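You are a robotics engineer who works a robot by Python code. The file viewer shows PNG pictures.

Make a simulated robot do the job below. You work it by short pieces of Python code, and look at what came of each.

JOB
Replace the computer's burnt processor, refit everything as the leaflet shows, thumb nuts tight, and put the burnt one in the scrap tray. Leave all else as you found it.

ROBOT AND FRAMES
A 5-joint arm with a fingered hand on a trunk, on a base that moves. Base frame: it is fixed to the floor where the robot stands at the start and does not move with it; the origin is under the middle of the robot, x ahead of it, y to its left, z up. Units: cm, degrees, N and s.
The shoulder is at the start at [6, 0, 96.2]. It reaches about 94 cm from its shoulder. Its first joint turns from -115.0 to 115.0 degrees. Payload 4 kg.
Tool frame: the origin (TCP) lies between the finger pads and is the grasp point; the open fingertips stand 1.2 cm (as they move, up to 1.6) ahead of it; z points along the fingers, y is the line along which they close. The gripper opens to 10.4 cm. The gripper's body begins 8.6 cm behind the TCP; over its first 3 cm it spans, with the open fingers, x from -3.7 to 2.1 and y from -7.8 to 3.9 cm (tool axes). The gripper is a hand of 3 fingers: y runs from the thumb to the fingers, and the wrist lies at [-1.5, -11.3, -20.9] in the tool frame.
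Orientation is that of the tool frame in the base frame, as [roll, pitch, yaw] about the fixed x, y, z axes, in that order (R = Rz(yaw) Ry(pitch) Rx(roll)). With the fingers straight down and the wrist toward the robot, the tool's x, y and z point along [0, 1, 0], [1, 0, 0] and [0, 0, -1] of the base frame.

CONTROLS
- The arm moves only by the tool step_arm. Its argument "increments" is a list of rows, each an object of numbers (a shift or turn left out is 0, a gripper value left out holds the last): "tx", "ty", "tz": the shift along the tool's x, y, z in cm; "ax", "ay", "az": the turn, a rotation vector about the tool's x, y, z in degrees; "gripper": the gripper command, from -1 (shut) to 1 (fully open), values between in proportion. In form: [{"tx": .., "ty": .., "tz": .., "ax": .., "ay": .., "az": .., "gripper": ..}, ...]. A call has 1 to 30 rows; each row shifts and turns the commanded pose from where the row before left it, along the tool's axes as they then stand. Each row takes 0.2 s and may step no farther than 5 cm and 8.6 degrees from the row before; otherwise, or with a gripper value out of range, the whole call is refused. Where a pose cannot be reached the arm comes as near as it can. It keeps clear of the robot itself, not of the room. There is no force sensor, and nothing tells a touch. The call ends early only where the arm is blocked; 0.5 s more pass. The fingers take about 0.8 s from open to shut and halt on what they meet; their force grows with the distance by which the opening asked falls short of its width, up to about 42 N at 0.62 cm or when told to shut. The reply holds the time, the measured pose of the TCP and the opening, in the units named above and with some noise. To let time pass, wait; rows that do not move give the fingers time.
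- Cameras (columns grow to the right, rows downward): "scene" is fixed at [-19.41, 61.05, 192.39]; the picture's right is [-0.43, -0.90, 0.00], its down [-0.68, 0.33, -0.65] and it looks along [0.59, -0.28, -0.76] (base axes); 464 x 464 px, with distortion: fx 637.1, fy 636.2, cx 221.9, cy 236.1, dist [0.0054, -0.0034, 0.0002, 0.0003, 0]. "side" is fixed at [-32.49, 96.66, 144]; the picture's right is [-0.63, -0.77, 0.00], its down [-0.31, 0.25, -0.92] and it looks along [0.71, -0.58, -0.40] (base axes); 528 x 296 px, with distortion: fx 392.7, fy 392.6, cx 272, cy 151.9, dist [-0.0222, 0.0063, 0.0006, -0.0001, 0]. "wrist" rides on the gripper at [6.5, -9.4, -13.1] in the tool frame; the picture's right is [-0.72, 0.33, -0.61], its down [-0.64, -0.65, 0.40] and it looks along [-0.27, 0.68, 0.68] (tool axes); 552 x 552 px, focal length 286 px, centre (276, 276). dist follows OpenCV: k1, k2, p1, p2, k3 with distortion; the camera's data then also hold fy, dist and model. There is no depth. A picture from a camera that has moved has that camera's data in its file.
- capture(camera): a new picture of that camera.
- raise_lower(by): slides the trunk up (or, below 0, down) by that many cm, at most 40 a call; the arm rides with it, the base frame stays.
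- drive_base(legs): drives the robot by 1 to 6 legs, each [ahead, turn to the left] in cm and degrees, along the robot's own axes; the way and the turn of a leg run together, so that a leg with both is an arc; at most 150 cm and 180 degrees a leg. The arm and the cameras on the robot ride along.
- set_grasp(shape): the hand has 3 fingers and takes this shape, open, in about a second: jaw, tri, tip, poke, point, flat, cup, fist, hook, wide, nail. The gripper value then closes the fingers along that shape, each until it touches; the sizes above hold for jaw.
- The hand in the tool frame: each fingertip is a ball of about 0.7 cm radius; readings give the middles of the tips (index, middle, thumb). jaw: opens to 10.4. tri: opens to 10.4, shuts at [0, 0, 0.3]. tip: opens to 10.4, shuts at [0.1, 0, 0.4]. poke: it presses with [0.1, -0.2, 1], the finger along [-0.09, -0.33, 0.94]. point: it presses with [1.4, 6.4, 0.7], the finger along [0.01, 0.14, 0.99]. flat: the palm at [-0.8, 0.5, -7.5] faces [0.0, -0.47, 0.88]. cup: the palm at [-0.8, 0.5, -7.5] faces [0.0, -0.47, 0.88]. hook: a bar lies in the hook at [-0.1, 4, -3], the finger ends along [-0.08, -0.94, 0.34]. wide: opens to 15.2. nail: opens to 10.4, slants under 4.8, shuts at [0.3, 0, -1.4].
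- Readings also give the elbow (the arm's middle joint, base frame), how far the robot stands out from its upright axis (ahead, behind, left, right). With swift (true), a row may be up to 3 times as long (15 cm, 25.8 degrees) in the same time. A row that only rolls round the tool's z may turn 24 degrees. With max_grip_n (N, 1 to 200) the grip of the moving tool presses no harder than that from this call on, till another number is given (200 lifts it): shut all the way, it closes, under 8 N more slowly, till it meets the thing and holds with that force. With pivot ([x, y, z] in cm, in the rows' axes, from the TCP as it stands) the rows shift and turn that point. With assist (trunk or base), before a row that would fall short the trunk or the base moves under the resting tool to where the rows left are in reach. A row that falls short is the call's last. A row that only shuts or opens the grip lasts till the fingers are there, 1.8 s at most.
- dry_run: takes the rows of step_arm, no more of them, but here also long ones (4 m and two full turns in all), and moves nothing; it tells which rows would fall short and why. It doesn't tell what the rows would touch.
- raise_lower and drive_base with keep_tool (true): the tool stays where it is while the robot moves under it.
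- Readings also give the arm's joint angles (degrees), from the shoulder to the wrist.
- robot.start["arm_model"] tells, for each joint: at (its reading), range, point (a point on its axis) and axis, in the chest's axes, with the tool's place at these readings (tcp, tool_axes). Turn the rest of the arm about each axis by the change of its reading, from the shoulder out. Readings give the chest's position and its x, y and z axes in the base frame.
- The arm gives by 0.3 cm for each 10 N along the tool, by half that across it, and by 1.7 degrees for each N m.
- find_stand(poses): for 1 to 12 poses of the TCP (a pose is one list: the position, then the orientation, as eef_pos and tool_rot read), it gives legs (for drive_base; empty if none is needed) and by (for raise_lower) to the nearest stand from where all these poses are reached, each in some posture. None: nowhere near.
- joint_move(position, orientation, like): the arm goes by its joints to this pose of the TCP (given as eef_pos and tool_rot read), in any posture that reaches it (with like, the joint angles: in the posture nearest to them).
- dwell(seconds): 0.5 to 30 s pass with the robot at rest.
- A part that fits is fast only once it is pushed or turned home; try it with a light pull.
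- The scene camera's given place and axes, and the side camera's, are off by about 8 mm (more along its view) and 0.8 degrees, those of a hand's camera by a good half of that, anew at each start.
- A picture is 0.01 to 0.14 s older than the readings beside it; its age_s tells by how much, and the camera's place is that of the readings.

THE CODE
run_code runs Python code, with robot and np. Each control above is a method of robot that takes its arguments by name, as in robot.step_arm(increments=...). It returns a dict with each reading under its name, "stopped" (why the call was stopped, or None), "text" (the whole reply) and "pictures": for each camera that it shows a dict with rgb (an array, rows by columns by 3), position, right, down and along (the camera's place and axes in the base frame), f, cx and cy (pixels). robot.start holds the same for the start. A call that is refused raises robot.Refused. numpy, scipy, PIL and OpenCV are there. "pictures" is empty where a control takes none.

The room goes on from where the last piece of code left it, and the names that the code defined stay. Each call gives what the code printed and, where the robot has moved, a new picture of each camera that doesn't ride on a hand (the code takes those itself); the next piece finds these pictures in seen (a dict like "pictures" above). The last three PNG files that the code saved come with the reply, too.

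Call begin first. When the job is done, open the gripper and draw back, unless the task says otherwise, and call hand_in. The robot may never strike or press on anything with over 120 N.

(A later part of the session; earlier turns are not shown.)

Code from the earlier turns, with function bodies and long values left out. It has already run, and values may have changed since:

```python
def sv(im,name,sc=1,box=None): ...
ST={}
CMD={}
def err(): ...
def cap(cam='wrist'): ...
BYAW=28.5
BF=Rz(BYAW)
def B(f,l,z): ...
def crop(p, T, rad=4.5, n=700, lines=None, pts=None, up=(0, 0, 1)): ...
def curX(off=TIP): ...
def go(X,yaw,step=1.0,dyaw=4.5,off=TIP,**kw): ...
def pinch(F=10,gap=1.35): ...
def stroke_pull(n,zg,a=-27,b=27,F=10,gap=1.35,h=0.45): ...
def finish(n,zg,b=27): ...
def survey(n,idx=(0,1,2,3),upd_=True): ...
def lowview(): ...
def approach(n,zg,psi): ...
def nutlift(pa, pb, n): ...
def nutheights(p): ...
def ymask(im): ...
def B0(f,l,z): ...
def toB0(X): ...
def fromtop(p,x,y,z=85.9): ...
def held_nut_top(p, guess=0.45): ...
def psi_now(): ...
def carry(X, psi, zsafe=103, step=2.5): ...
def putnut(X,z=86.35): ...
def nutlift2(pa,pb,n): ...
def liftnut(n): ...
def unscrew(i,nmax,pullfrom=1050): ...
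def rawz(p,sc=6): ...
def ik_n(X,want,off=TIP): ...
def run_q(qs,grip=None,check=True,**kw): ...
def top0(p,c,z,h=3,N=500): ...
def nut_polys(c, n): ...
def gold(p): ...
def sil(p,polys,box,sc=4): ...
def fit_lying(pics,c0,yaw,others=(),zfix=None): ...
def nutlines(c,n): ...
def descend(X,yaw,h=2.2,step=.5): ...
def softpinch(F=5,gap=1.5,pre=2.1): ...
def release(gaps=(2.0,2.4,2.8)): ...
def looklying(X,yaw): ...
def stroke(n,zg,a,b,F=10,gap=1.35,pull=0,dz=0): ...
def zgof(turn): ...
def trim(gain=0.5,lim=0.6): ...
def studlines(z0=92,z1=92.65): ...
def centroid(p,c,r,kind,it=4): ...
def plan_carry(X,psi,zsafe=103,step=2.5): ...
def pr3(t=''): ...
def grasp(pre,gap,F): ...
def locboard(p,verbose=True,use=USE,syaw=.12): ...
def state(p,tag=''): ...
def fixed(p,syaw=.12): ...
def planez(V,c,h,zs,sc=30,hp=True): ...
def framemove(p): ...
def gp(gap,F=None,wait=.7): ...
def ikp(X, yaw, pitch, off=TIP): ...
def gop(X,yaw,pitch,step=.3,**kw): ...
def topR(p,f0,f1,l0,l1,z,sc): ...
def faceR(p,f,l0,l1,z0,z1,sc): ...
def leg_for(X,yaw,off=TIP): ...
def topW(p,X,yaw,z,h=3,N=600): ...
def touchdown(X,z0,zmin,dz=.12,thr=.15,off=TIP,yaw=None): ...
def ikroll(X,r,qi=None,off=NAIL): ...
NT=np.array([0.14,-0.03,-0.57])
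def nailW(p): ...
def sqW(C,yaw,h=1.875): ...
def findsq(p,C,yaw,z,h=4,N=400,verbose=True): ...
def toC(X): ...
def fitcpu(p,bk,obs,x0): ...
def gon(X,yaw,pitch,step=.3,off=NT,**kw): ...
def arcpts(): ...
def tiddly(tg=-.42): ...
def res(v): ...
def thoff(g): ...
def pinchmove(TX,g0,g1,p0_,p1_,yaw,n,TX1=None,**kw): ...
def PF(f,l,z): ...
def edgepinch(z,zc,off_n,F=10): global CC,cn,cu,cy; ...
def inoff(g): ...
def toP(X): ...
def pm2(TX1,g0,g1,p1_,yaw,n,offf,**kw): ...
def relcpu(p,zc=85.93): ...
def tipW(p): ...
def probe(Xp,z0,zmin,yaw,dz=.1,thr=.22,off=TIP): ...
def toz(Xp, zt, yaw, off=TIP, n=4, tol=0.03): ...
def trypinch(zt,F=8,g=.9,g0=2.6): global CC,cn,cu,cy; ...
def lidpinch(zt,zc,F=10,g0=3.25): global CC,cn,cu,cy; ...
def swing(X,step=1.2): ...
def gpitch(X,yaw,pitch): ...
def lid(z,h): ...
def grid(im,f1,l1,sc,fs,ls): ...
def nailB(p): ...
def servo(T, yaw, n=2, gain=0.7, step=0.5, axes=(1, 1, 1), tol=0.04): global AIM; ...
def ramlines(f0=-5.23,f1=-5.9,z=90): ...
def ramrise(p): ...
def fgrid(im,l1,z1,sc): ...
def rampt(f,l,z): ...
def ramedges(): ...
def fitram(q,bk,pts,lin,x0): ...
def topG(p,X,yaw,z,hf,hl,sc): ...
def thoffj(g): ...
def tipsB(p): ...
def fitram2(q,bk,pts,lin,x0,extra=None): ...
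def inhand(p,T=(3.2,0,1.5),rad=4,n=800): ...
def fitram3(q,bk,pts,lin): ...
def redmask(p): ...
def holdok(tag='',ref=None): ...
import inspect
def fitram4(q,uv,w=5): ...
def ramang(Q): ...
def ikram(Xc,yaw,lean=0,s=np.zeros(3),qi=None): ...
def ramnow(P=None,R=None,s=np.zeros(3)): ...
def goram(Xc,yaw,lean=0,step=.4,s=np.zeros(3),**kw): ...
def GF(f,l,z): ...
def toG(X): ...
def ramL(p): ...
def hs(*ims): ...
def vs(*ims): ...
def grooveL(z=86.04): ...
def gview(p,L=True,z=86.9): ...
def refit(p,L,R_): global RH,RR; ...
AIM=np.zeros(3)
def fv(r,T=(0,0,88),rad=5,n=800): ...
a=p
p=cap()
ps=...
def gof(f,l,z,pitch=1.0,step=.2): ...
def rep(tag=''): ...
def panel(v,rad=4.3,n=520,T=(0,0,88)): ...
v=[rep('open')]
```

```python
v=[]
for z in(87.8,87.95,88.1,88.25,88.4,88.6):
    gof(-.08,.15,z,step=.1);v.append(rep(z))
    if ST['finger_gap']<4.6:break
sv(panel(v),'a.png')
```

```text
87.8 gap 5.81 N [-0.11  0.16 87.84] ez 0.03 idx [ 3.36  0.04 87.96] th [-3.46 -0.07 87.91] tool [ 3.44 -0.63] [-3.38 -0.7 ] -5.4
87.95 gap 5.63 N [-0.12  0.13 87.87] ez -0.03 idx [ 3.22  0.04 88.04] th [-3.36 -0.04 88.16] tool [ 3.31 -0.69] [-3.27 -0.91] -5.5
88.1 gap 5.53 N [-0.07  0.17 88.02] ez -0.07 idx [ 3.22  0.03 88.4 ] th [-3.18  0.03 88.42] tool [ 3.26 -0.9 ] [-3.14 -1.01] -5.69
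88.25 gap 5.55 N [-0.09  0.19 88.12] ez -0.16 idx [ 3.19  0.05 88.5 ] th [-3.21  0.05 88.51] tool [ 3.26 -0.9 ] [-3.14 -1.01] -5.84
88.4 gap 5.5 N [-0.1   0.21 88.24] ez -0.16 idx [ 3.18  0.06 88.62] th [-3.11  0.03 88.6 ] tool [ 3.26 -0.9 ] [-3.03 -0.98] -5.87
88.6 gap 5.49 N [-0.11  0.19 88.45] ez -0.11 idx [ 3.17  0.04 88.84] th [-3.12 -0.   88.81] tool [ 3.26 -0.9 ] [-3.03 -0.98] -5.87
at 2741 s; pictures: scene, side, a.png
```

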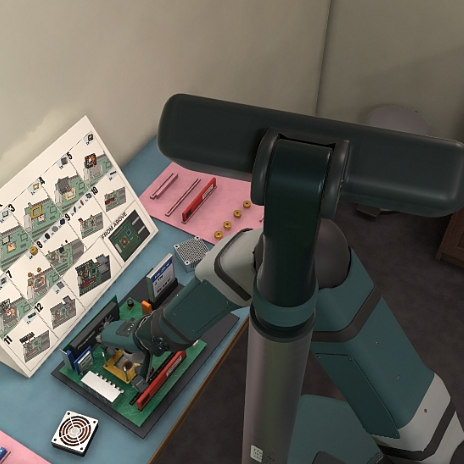

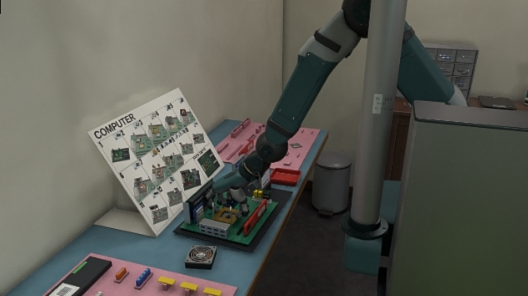

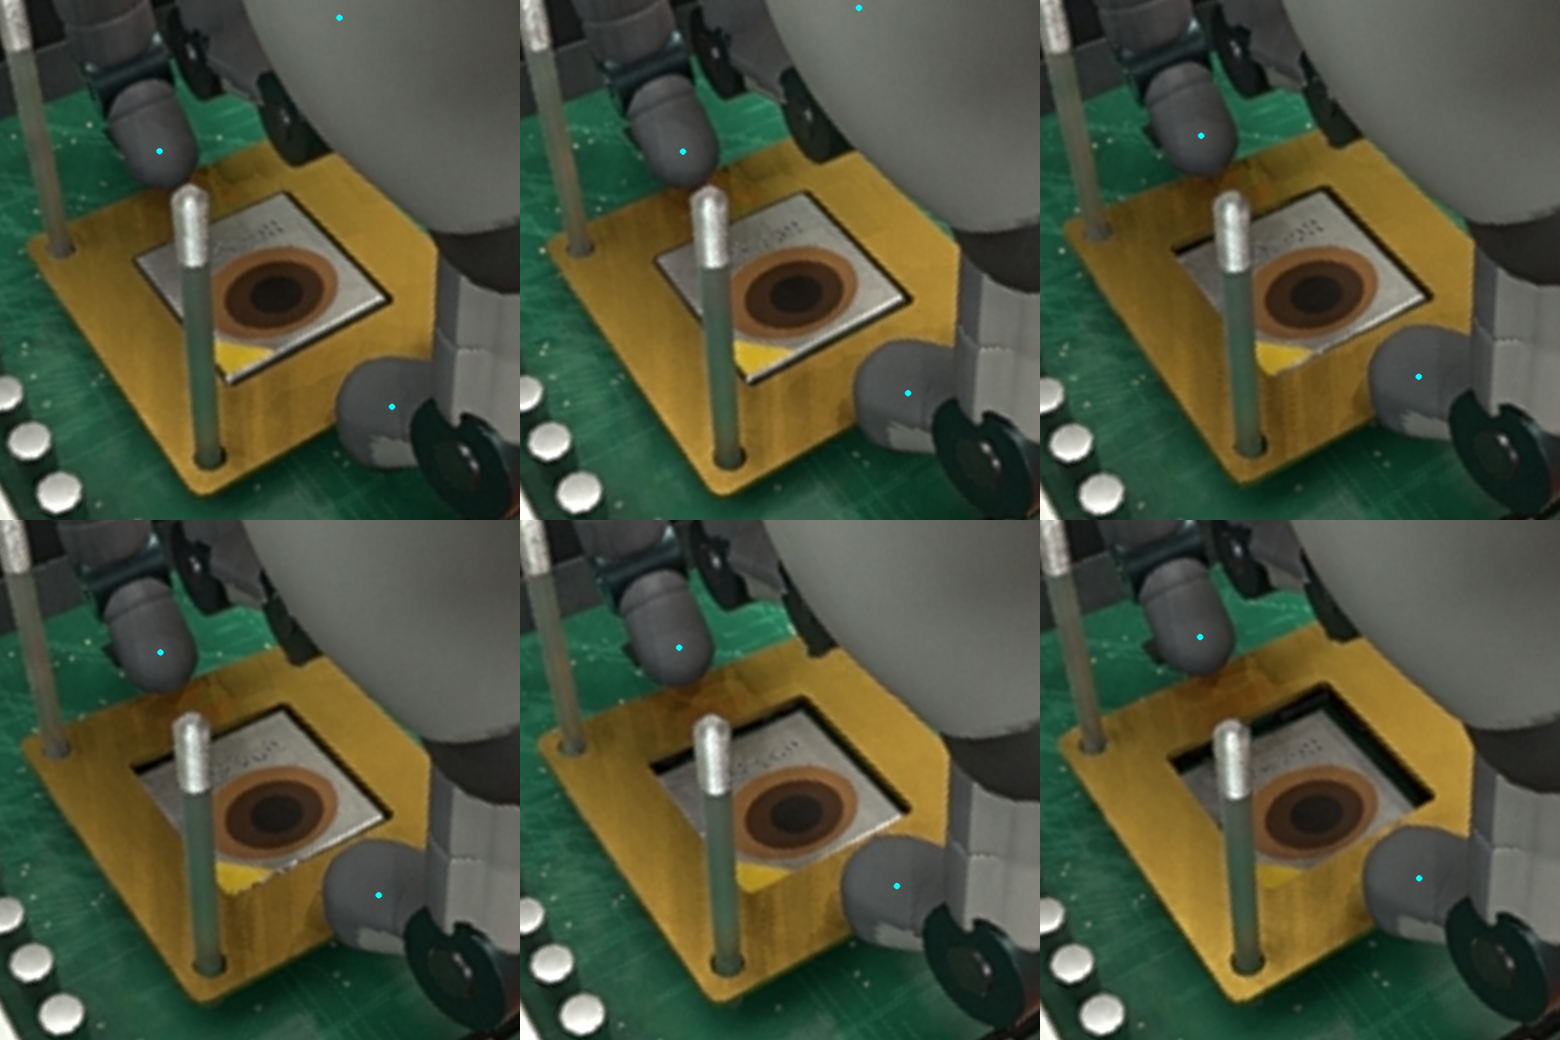

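```python
FREF=v[-1];v=[];tf,tl=-.08,.15
def rep(tag=''):
    p=cap();N=nailB(p);rep.N=N;print(tag,'gap',ST['finger_gap'],'N',N,'err',(p['tool'][0]-CMD['p'])@BF,'tool',p['tips'][0],p['tips'][2],p['tips'][1,2]);return p
for z in(89.0,89.5,90.0,90.5,91.0,91.5):
    gof(tf,tl,z,step=.13);v.append(rep(z))
    tf+=.4*np.clip(-.10-rep.N[0],-.1,.1);tl+=.4*np.clip(.19-rep.N[1],-.1,.1)
    if ST['finger_gap']<5.2:break
def handv(r,rad=4.6,n=520):
    P,R=r['tool'];return crop(r,P+R@np.array([0,0,.2]),rad,n)
def hpanel(v,**kw):
    ims=[handv(r,**kw) for r in v]
    while len(ims)%3: ims.append(ims[-1]*0)
    return vs(*[hs(*ims[i:i+3]) for i in range(0,len(ims),3)])
sv(hpanel(v),'a.png')
```

```text
89.0 gap 5.49 N [-0.11  0.18 88.79] err [-0.06  0.07 -0.15] tool [-0.02  3.26 -0.9 ] [-0.04 -3.03 -0.98] -5.87
89.5 gap 5.49 N [-0.14  0.18 89.38] err [-0.01 -0.06 -0.06] tool [-0.02  3.26 -0.9 ] [ 0.03 -3.1  -0.97] -5.87
90.0 gap 5.29 N [-0.12  0.14 89.86] err [-0.11 -0.03 -0.16] tool [-0.03  3.01 -1.03] [ 0.01 -2.96 -1.08] -5.31
90.5 gap 4.35 N [-0.24  0.18 90.34] err [-0.17 -0.03 -0.18] tool [ 0.04  2.88 -1.44] [ 0.11 -2.93 -1.53] -4.68
at 2746 s; pictures: scene, side, a.png
```

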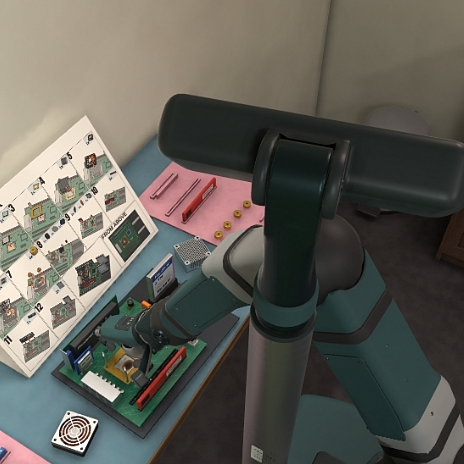

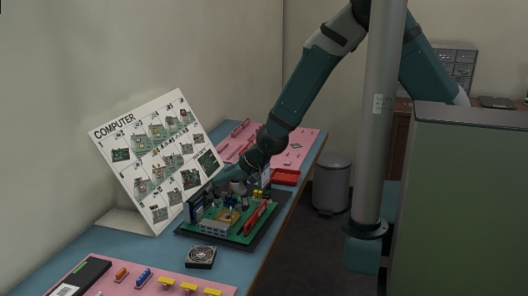

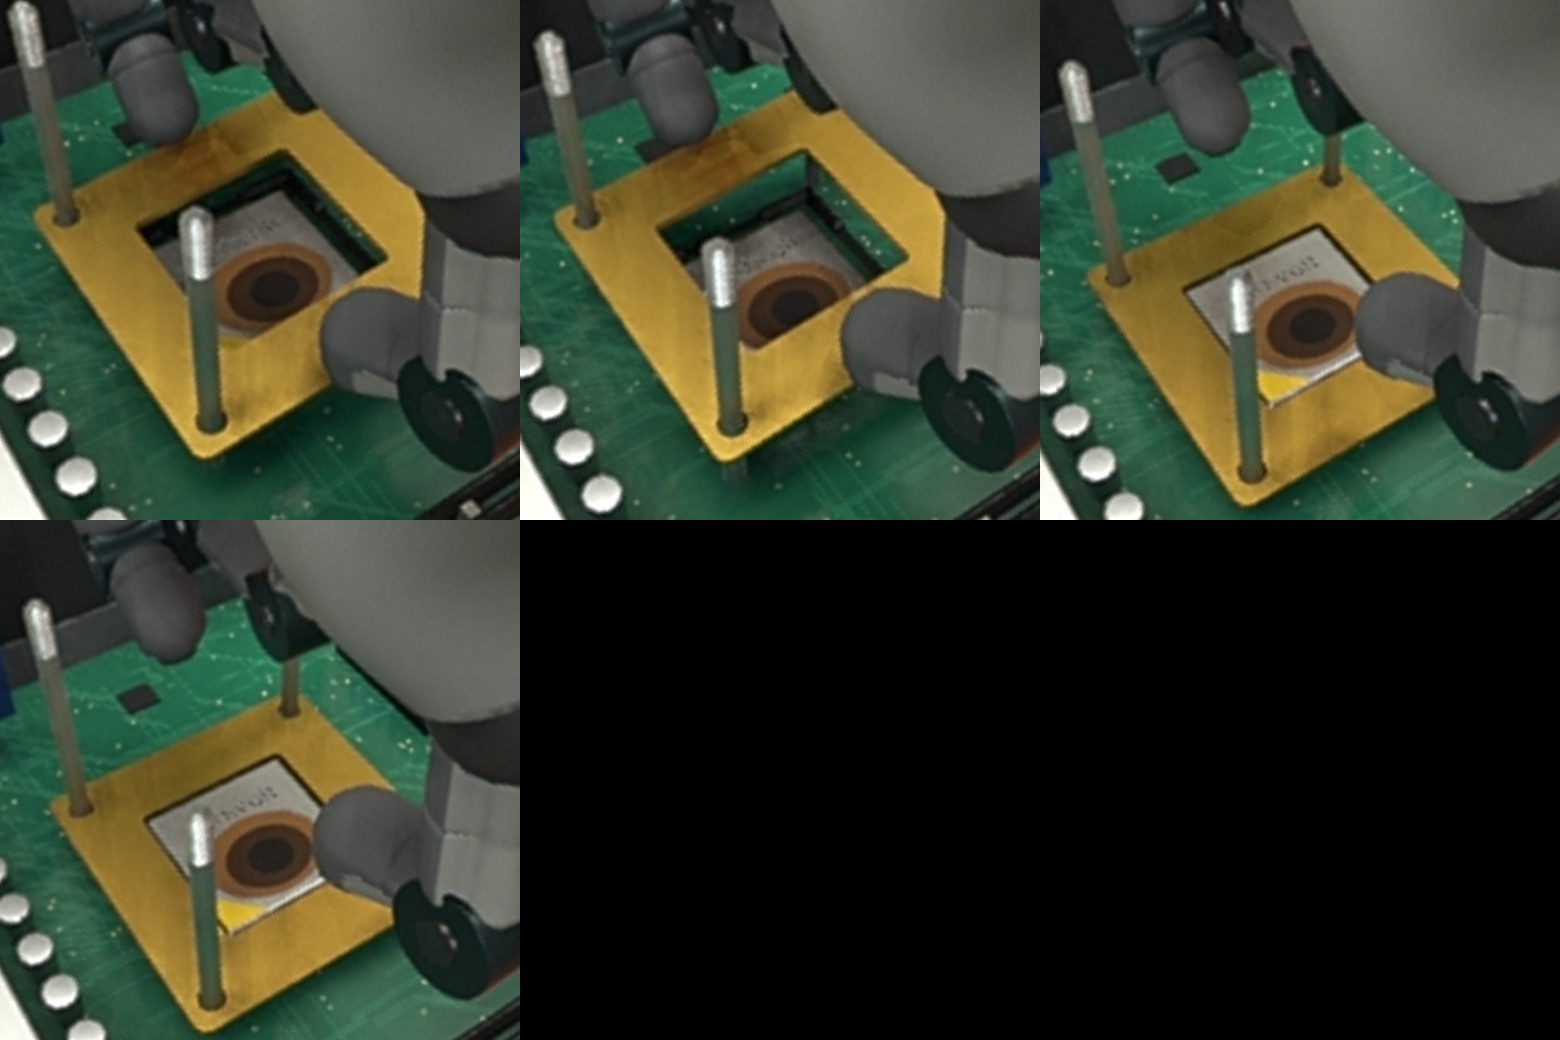

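```python
gp(5.9,8,.5);v=[]
gof(-.05,.15,88.6,step=.4);gof(-.05,.15,87.9);gof(-.05,.15,87.62,step=.1);rep('open')
gp(5.5,8,.5);gp(4.4,8,.5);v.append(rep('stall'))
assert ST['finger_gap']>5.5
for z in(87.8,87.95,88.1):
    gof(-.05,.15,z,step=.1);p=rep(z)
    if ST['finger_gap']<5.6:break
v.append(p)
gp(4.4,16,.5);v.append(rep('16N'))
assert ST['finger_gap']>5.1
gof(-.05,.15,87.6,step=.1);v.append(rep('down'))
gof(-.05,.15,88.1,step=.1);v.append(rep('up'))
gof(-.05,.15,88.6,step=.1);v.append(rep('up'))
sv(hpanel(v),'a.png')
```

```text
open gap 5.93 N [-0.19  0.12 87.73] err [-0.07 -0.04  0.07] tool [-0.04  3.62 -0.44] [ 0.03 -3.65 -0.72] -4.68
stall gap 5.78 N [-0.1   0.1  87.67] err [-0.08 -0.07 -0.01] tool [-0.04  3.42 -0.64] [-0.01 -3.28 -0.8 ] -5.43
87.8 gap 5.72 N [-0.13  0.17 87.72] err [-0.09  0.01 -0.12] tool [ 0.06  3.28 -0.73] [ 0.08 -3.19 -0.7 ] -5.47
87.95 gap 5.65 N [-0.12  0.15 87.69] err [-0.11 -0.01 -0.29] tool [ 0.06  3.28 -0.73] [ 0.   -3.06 -0.92] -5.89
88.1 gap 5.65 N [-0.14  0.14 87.72] err [-0.11 -0.01 -0.37] tool [ 0.06  3.28 -0.73] [ 0.05 -3.19 -0.87] -5.89
16N gap 5.6 N [-0.02  0.12 87.68] err [ 0.02 -0.02 -0.43] tool [ 0.07  3.14 -0.72] [ 0.15 -2.94 -0.96] -5.93
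down gap 5.49 N [ 0.18  0.12 87.51] err [ 0.23 -0.03 -0.1 ] tool [ 0.07  3.1  -0.8 ] [ 0.11 -2.84 -0.88] -5.93
up gap 5.48 N [ 0.09  0.17 87.52] err [ 0.11 -0.01 -0.58] tool [-0.01  3.2  -0.89] [ 0.01 -2.83 -0.99] -5.93
up gap 5.52 N [ 0.04  0.19 87.61] err [-0.04  0.05 -1.05] tool [-0.01  3.2  -0.89] [ 0.02 -2.77 -0.93] -5.93
at 2762 s; pictures: scene, side, a.png
```

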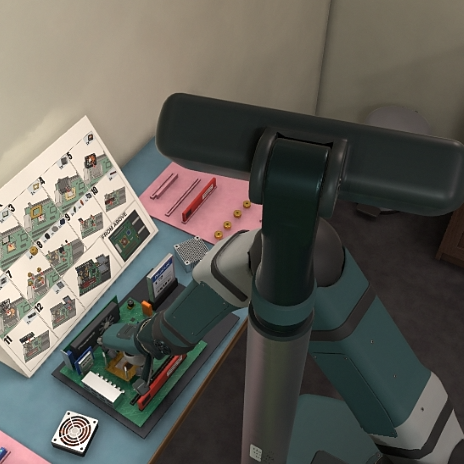

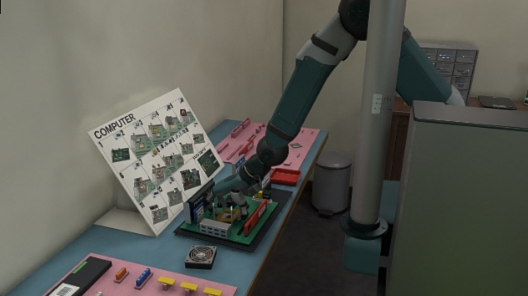

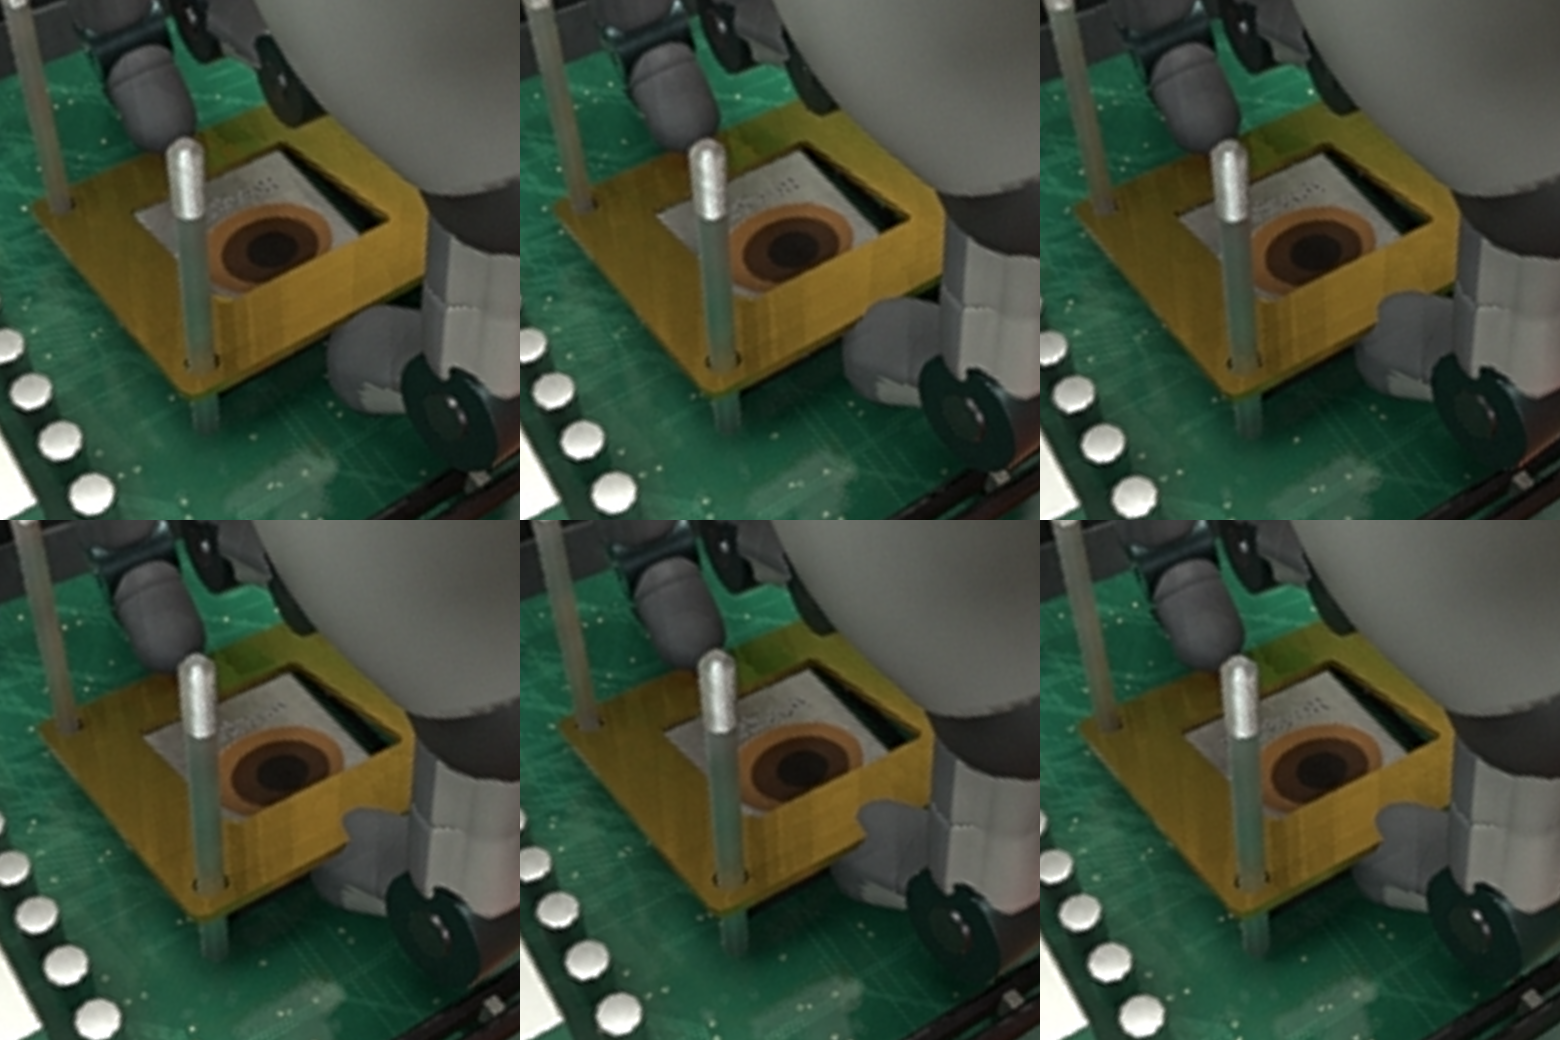

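```python
gof(-.05,.15,87.65,step=.25);v=[rep('relaxed')]
gp(6.1,8,.7);v.append(rep('open'))
q=fixed(v[-1]);print(locboard(v[-1]))
sv(hs(fv(v[0]),fv(v[1])),'a.png')
```

```text
relaxed gap 5.47 N [ 0.16  0.19 87.5 ] err [ 0.08 -0.04 -0.25] tool [-0.01  3.09 -0.83] [ 0.04 -2.81 -0.97] -5.93
open gap 6.03 N [ 0.11  0.1  87.92] err [ 0.01 -0.04  0.27] tool [ 0.02  3.69 -0.43] [-0.01 -3.89 -0.48] -4.73
loc [0, 1, 2, 3, 4, 5, 6, 11] shift(B) [-0.2   0.04  0.16] yaw 0.28 rms px 0.1
(array([-0.19, -0.07,  0.16,  0.28]), 8)
at 2765 s; pictures: scene, side, a.png
```

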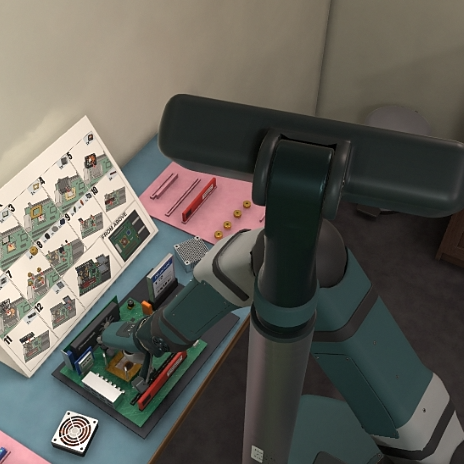

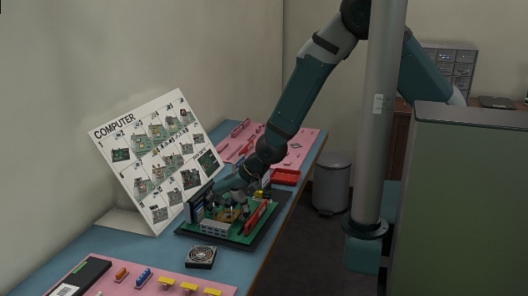

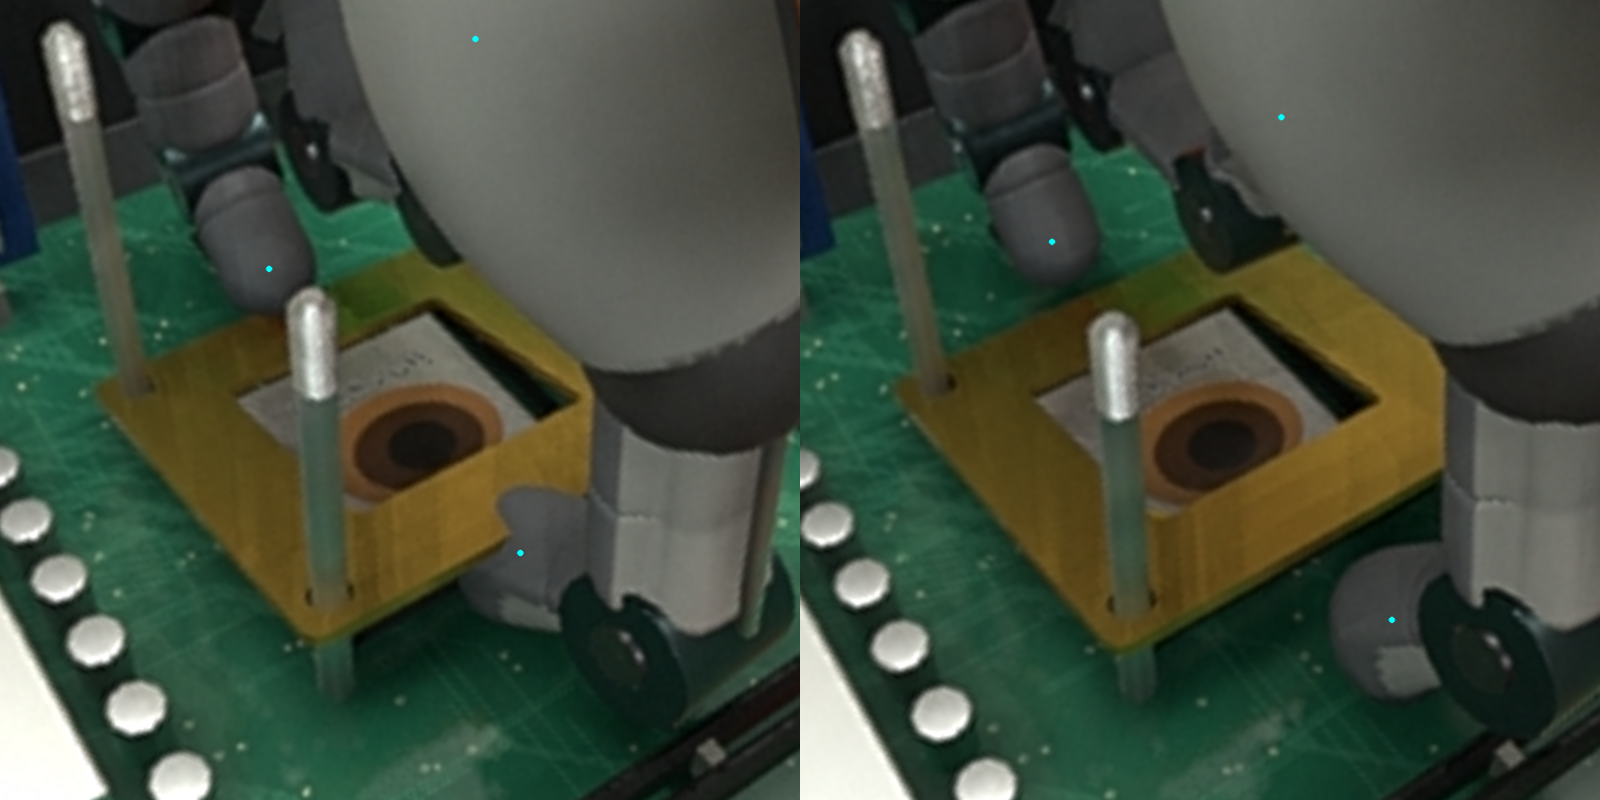

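```python
gof(-.25,.15,88.0,step=.15);gof(-.25,.15,89.8,step=.3);v=[rep('up')]
gp(4.3,8,.5);gof(-.1,.15,89.2,pitch=0,step=.2);v.append(rep('over'))
for z in(88.7,88.45,88.2,87.95,87.7,87.5):
    gof(-.1,.15,z,pitch=0,step=.12);p=rep(z);v.append(p)
    if p['tool'][0][2]-CMD['p'][2]>.55:break
sv(panel([v[0]]+v[-5:]),'a.png')
```

```text
up gap 6.1 N [-0.23  0.15 89.68] err [-0.1  -0.07 -0.17] tool [ 0.02  3.69 -0.43] [ 0.04 -3.84 -0.54] -4.73
over gap 4.24 N [-0.03  0.24 89.08] err [-0.04  0.01 -0.15] tool [ 0.13  2.89 -1.44] [ 0.1  -2.93 -1.55] -4.73
88.7 gap 4.24 N [-0.04  0.15 88.58] err [-0.12  0.01 -0.12] tool [ 0.13  2.89 -1.44] [ 0.1  -2.93 -1.55] -4.73
88.45 gap 4.24 N [-0.01  0.17 88.43] err [-0.03  0.03 -0.08] tool [ 0.13  2.89 -1.44] [ 0.1  -2.93 -1.55] -4.73
88.2 gap 4.24 N [ 0.07  0.09 88.21] err [ 0.06 -0.1  -0.04] tool [ 0.13  2.89 -1.44] [ 0.1  -2.93 -1.55] -4.73
87.95 gap 4.24 N [-0.06  0.08 87.97] err [-0.07 -0.06 -0.08] tool [ 0.13  2.89 -1.44] [ 0.1  -2.93 -1.55] -4.73
87.7 gap 4.24 N [-0.06  0.18 87.71] err [-0.11  0.03 -0.09] tool [ 0.13  2.89 -1.44] [ 0.1  -2.93 -1.55] -4.73
87.5 gap 4.24 N [-0.    0.2  87.51] err [-0.02  0.04  0.03] tool [ 0.13  2.89 -1.44] [ 0.1  -2.93 -1.55] -4.73
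at 2776 s; pictures: scene, side, a.png
```

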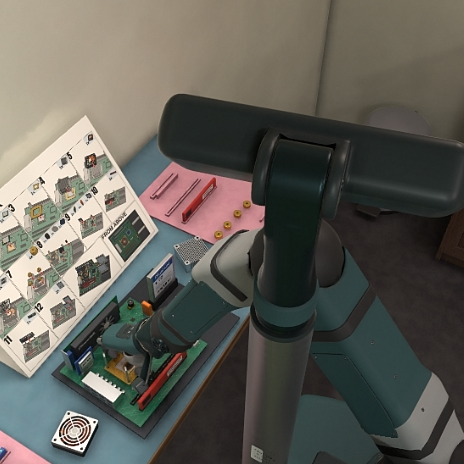

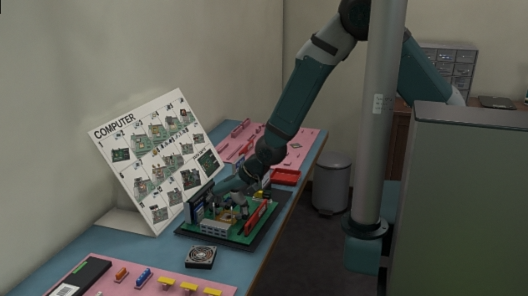

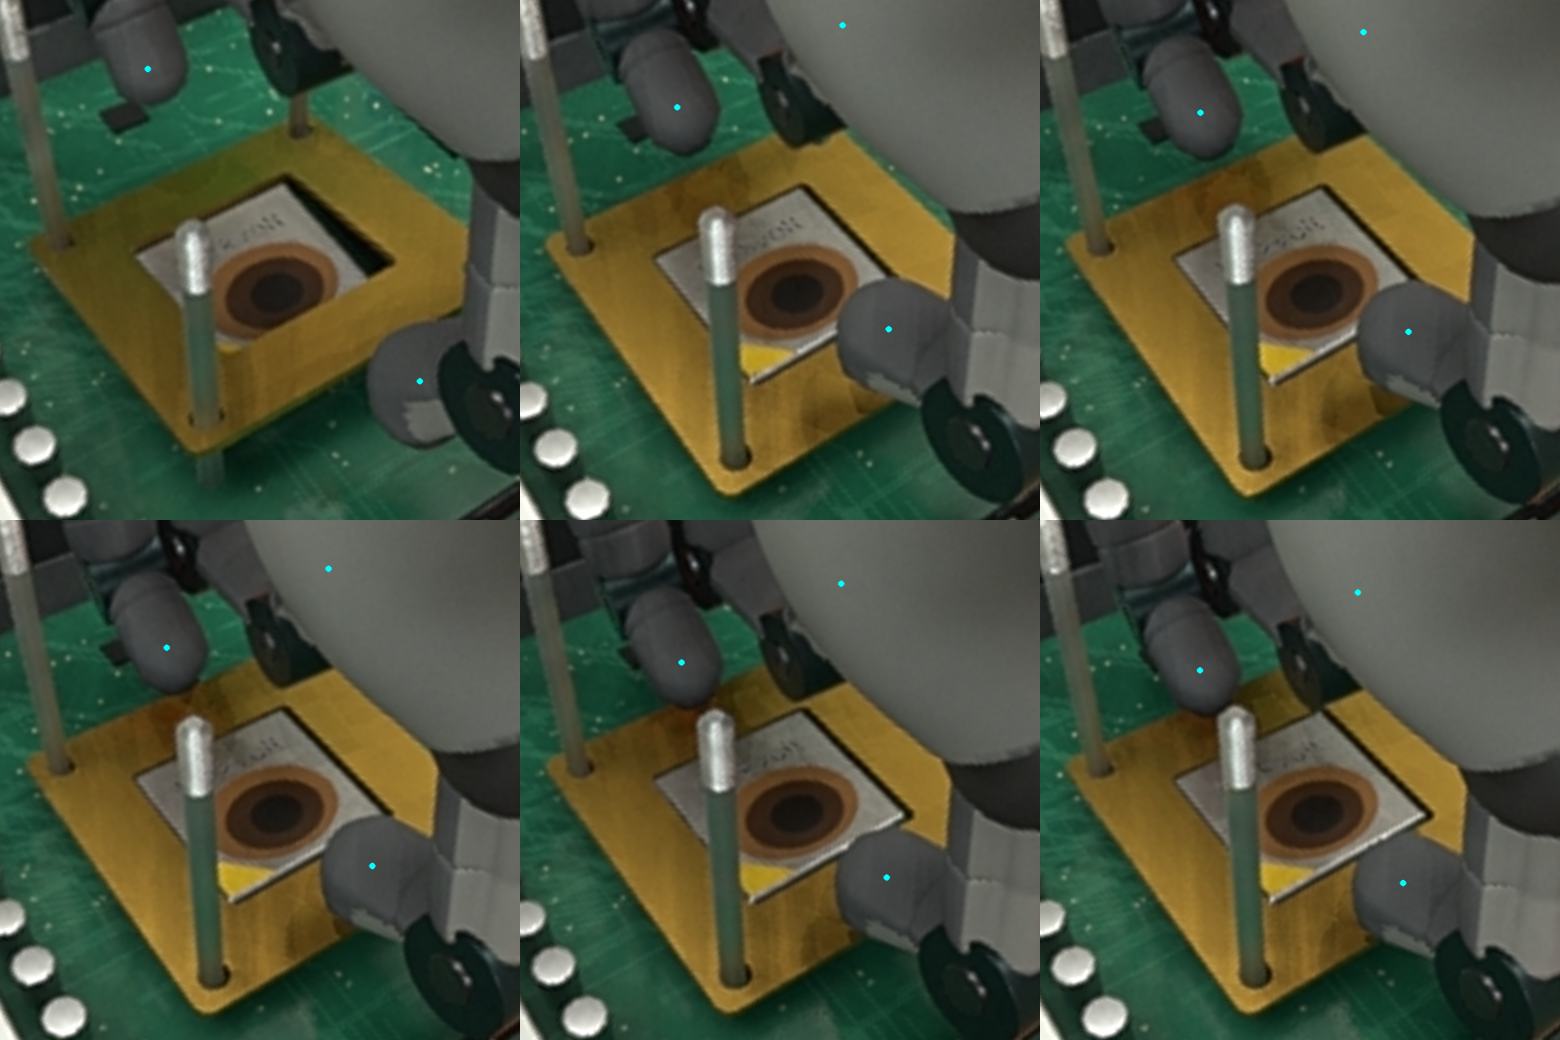

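```python
gof(-.05,.15,88.7,step=.3);gp(6.05,8,.5);v=[rep('open')]
gof(-.02,.15,88.2,step=.2);v.append(rep('mid'))
gof(-.02,.15,87.9,step=.1);v.append(rep('low'))
sv(panel(v),'a.png')
```

```text
open gap 6.03 N [ 0.04  0.18 88.66] err [-0.07 -0.   -0.08] tool [-0.01  3.82 -0.4 ] [ 0.04 -3.81 -0.61] -4.73
mid gap 6.03 N [ 0.02  0.15 88.13] err [-0.07 -0.02 -0.1 ] tool [-0.01  3.82 -0.4 ] [ 0.04 -3.81 -0.61] -4.73
low gap 6.03 N [ 0.07  0.2  87.96] err [-0.1   0.13 -0.06] tool [-0.01  3.82 -0.4 ] [ 0.04 -3.81 -0.61] -4.73
at 2782 s; pictures: scene, side, a.png
```

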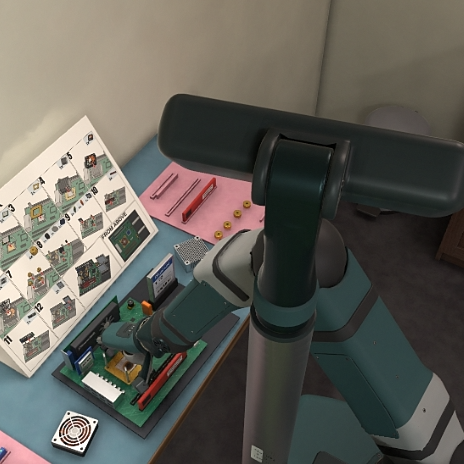

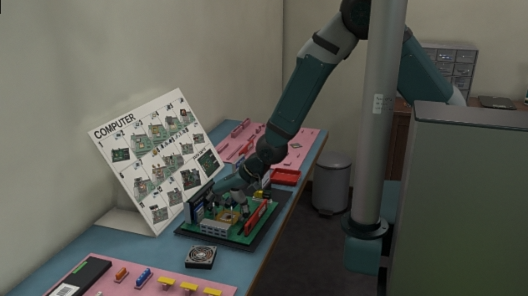

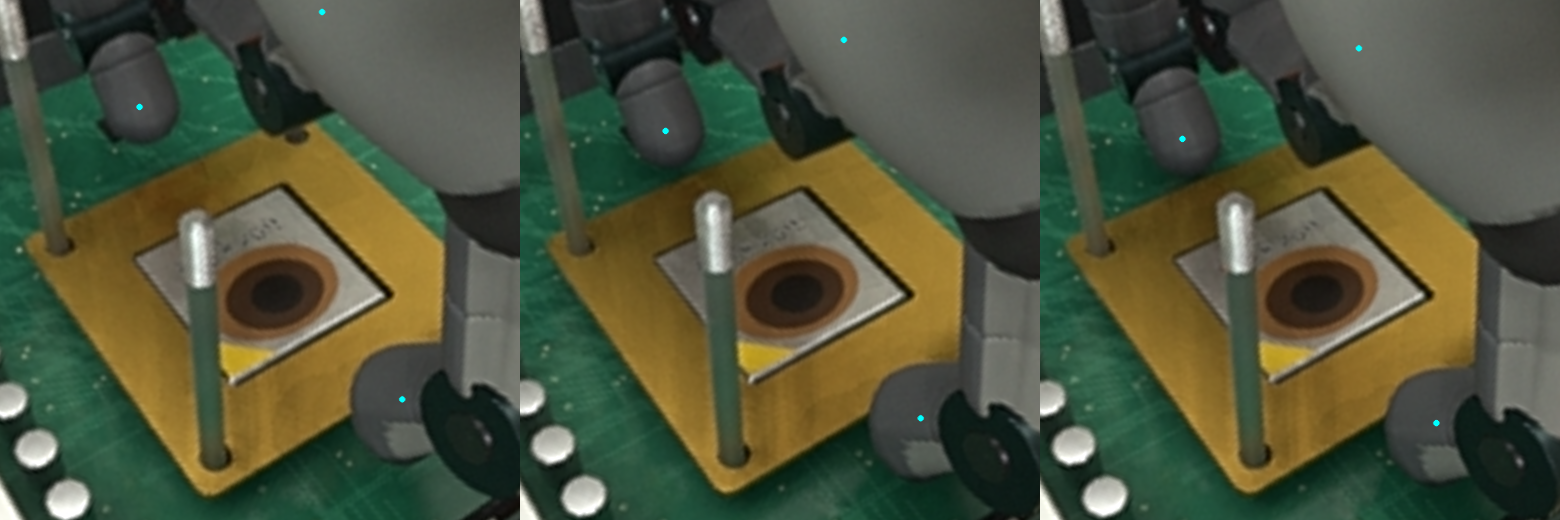

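```python
AIM=AIM+[-.1,0,0]
gof(-.05,.15,87.7,step=.1);v=[rep('low')]
gp(5.55,8,.5);v.append(rep('5.55'))
gp(4.4,8,.5);v.append(rep('4.4'))
sv(panel(v),'a.png')
```

```text
low gap 6.06 N [-0.03  0.15 87.87] err [-0.01  0.    0.12] tool [-0.01  3.82 -0.4 ] [ 0.07 -3.74 -0.69] -4.73
5.55 gap 5.94 N [-0.05  0.14 87.83] err [-0.01 -0.06  0.12] tool [ 0.05  3.41 -0.56] [ 0.06 -3.52 -0.57] -5.4
4.4 gap 5.9 N [-0.05  0.15 87.78] err [-0.06 -0.01  0.03] tool [-0.04  3.51 -0.52] [ 0.03 -3.5  -0.74] -5.4
at 2786 s; pictures: scene, side, a.png
```

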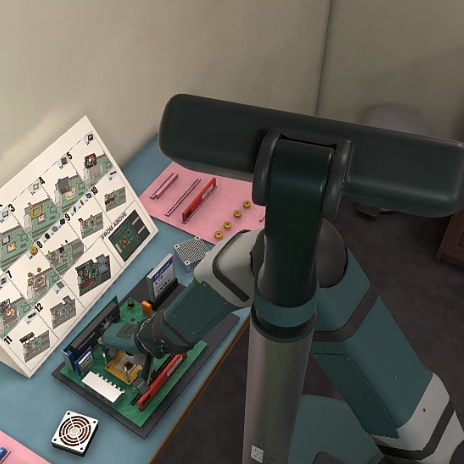

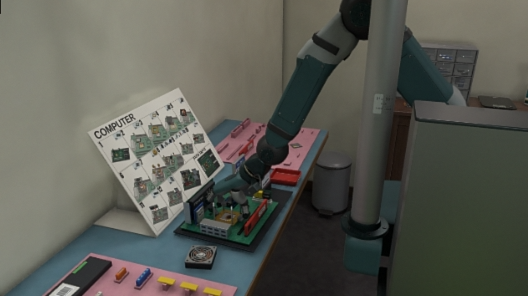

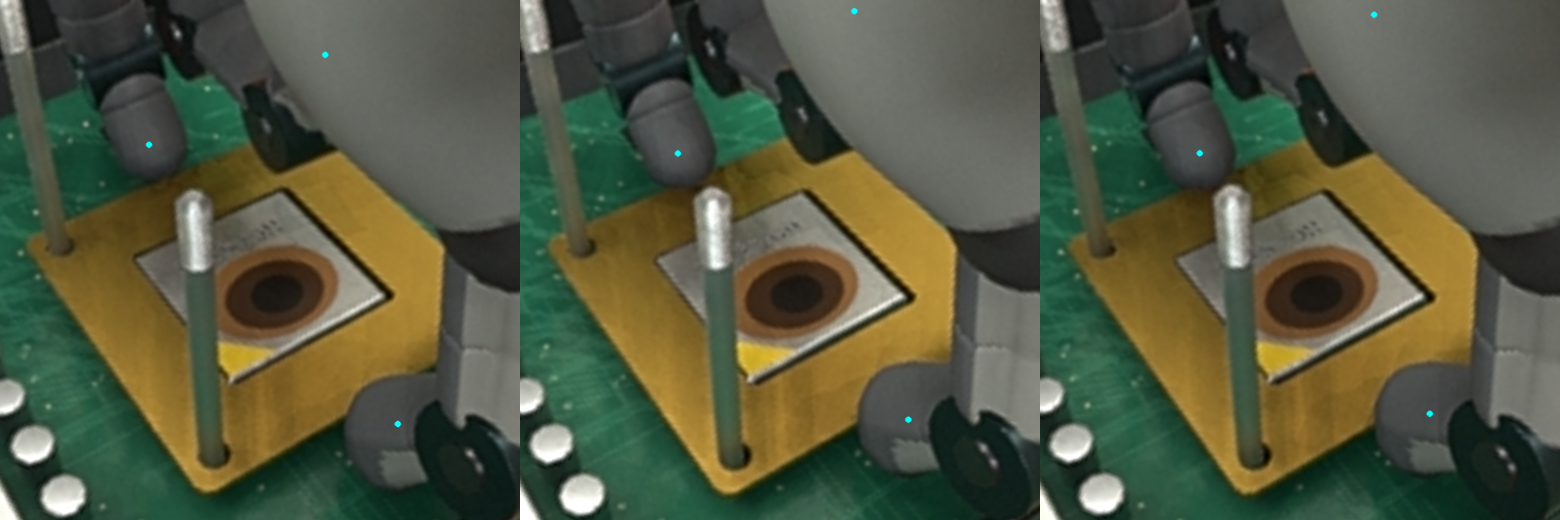

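```python
gp(4.4,15,.5);v=[rep('15N')]
for z in(87.85,88.0,88.15,88.3,88.5):
    if ST['finger_gap']<5.1:break
    gof(-.05,.15,z,step=.1);p=rep(z);v.append(p)
    if p['tool'][0][2]-CMD['p'][2]<-.33:break
sv(hpanel(v),'a.png')
```

```text
15N gap 5.89 N [-0.05  0.15 87.77] err [-0.07 -0.01  0.01] tool [-0.04  3.51 -0.52] [ 0.03 -3.5  -0.74] -5.21
87.85 gap 5.89 N [-0.05  0.15 87.77] err [-0.07 -0.01 -0.14] tool [-0.04  3.51 -0.52] [ 0.03 -3.5  -0.74] -5.21
88.0 gap 5.81 N [-0.13  0.18 87.96] err [-0.08 -0.02 -0.1 ] tool [ 0.03  3.27 -0.64] [ 0.12 -3.27 -0.72] -5.21
88.15 gap 5.72 N [-0.07  0.18 88.01] err [-0.08  0.   -0.21] tool [-0.05  3.34 -0.66] [ 0.05 -3.21 -0.75] -5.44
88.3 gap 5.61 N [-0.05  0.17 88.1 ] err [-0.06 -0.   -0.21] tool [-0.03  3.24 -0.66] [-0.04 -3.07 -1.  ] -5.7
88.5 gap 5.6 N [-0.05  0.11 88.27] err [-0.11 -0.01 -0.22] tool [ 0.18  3.27 -0.69] [-0.02 -3.   -0.89] -5.78
at 2790 s; pictures: scene, side, a.png
```

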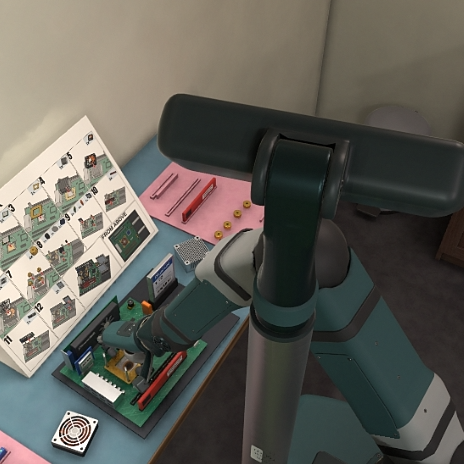

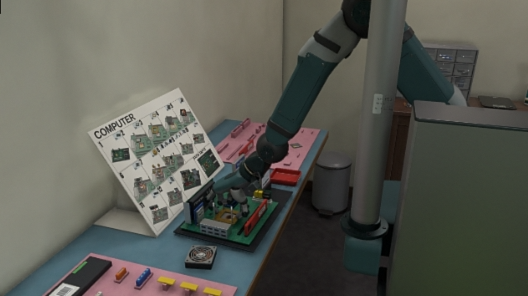

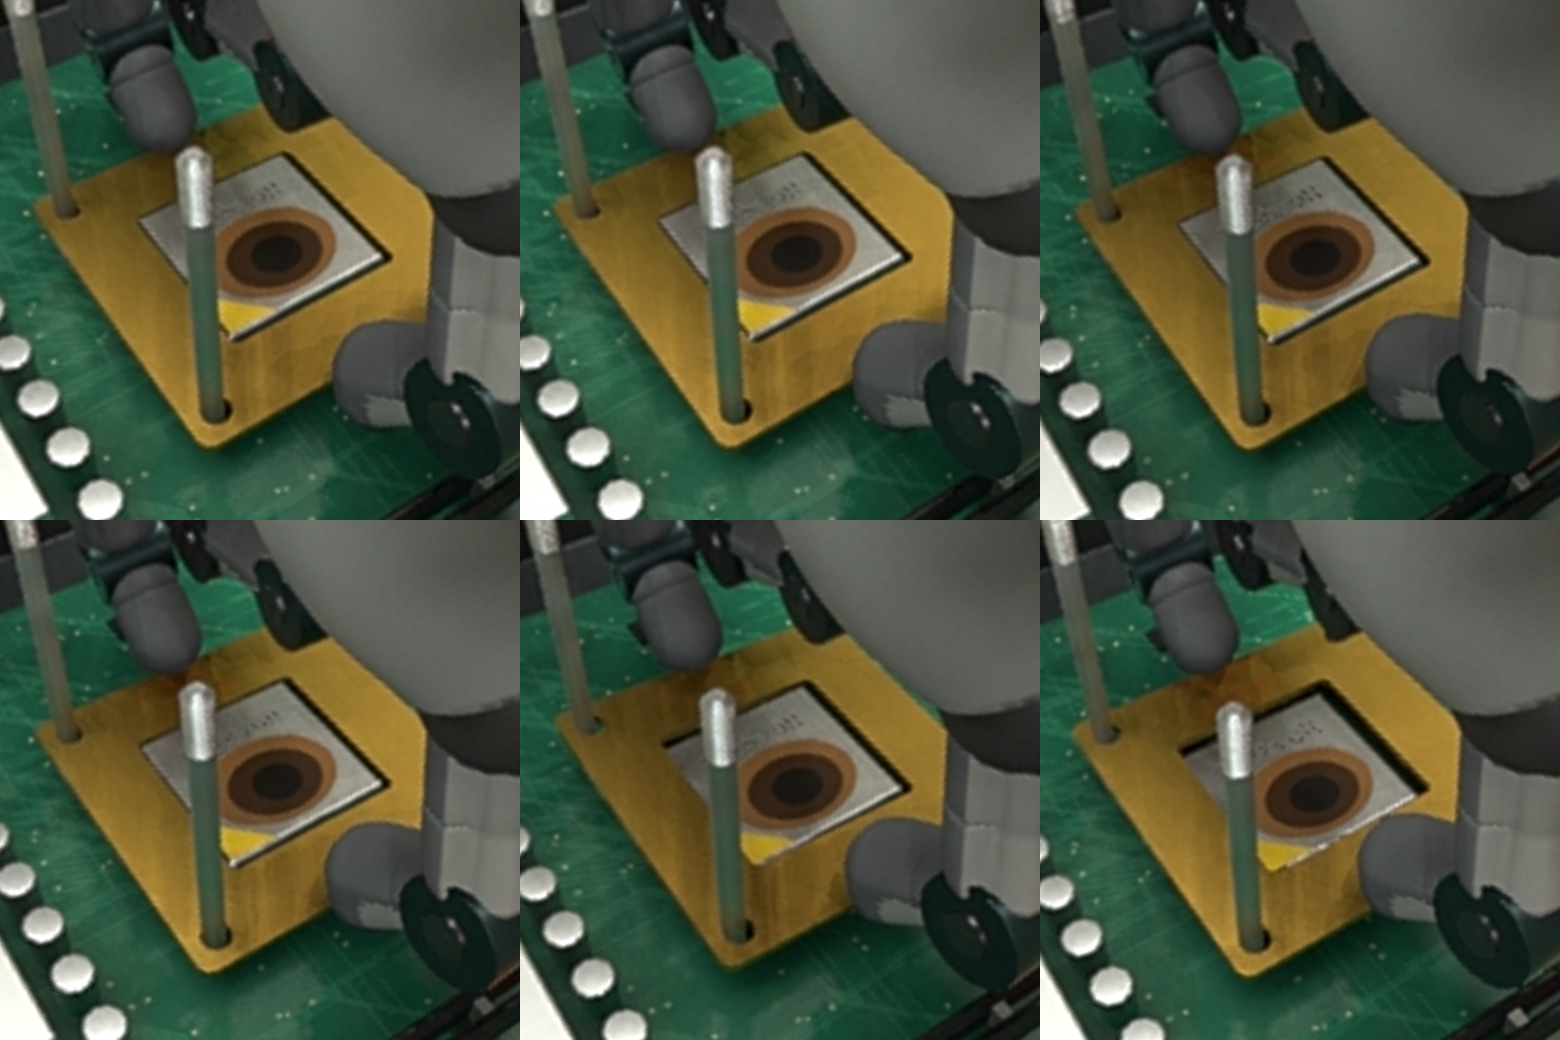

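```python
a=v[-1];v=[a]
gof(-.05,.18,88.0,step=.12);v.append(rep('dn'))
gof(-.05,.18,87.7,step=.12);v.append(rep('dn'))
gof(-.05,.18,88.1,step=.12);v.append(rep('up'))
gof(-.05,.18,88.5,step=.12);v.append(rep('up'))
gof(-.05,.18,88.8,step=.12);v.append(rep('up'))
sv(hpanel(v),'a.png')
```

```text
dn gap 5.58 N [-0.05  0.22 88.  ] err [ 0.03  0.03 -0.06] tool [ 0.18  3.27 -0.69] [ 0.07 -3.05 -0.92] -5.78
dn gap 5.58 N [-0.04  0.22 87.91] err [-0.   -0.06  0.22] tool [ 0.18  3.27 -0.69] [ 0.07 -3.05 -0.92] -5.78
up gap 5.57 N [-0.04  0.18 87.94] err [-0.02 -0.06 -0.15] tool [ 0.18  3.27 -0.69] [ 0.07 -3.05 -0.92] -5.78
up gap 5.58 N [-0.    0.17 88.33] err [ 0.08  0.01 -0.11] tool [ 0.18  3.27 -0.69] [ 0.07 -3.05 -0.92] -5.78
up gap 5.53 N [ 0.02  0.23 88.66] err [-0.    0.05 -0.09] tool [ 0.05  3.22 -0.79] [ 0.07 -3.05 -0.92] -5.78
at 2795 s; pictures: scene, side, a.png
```

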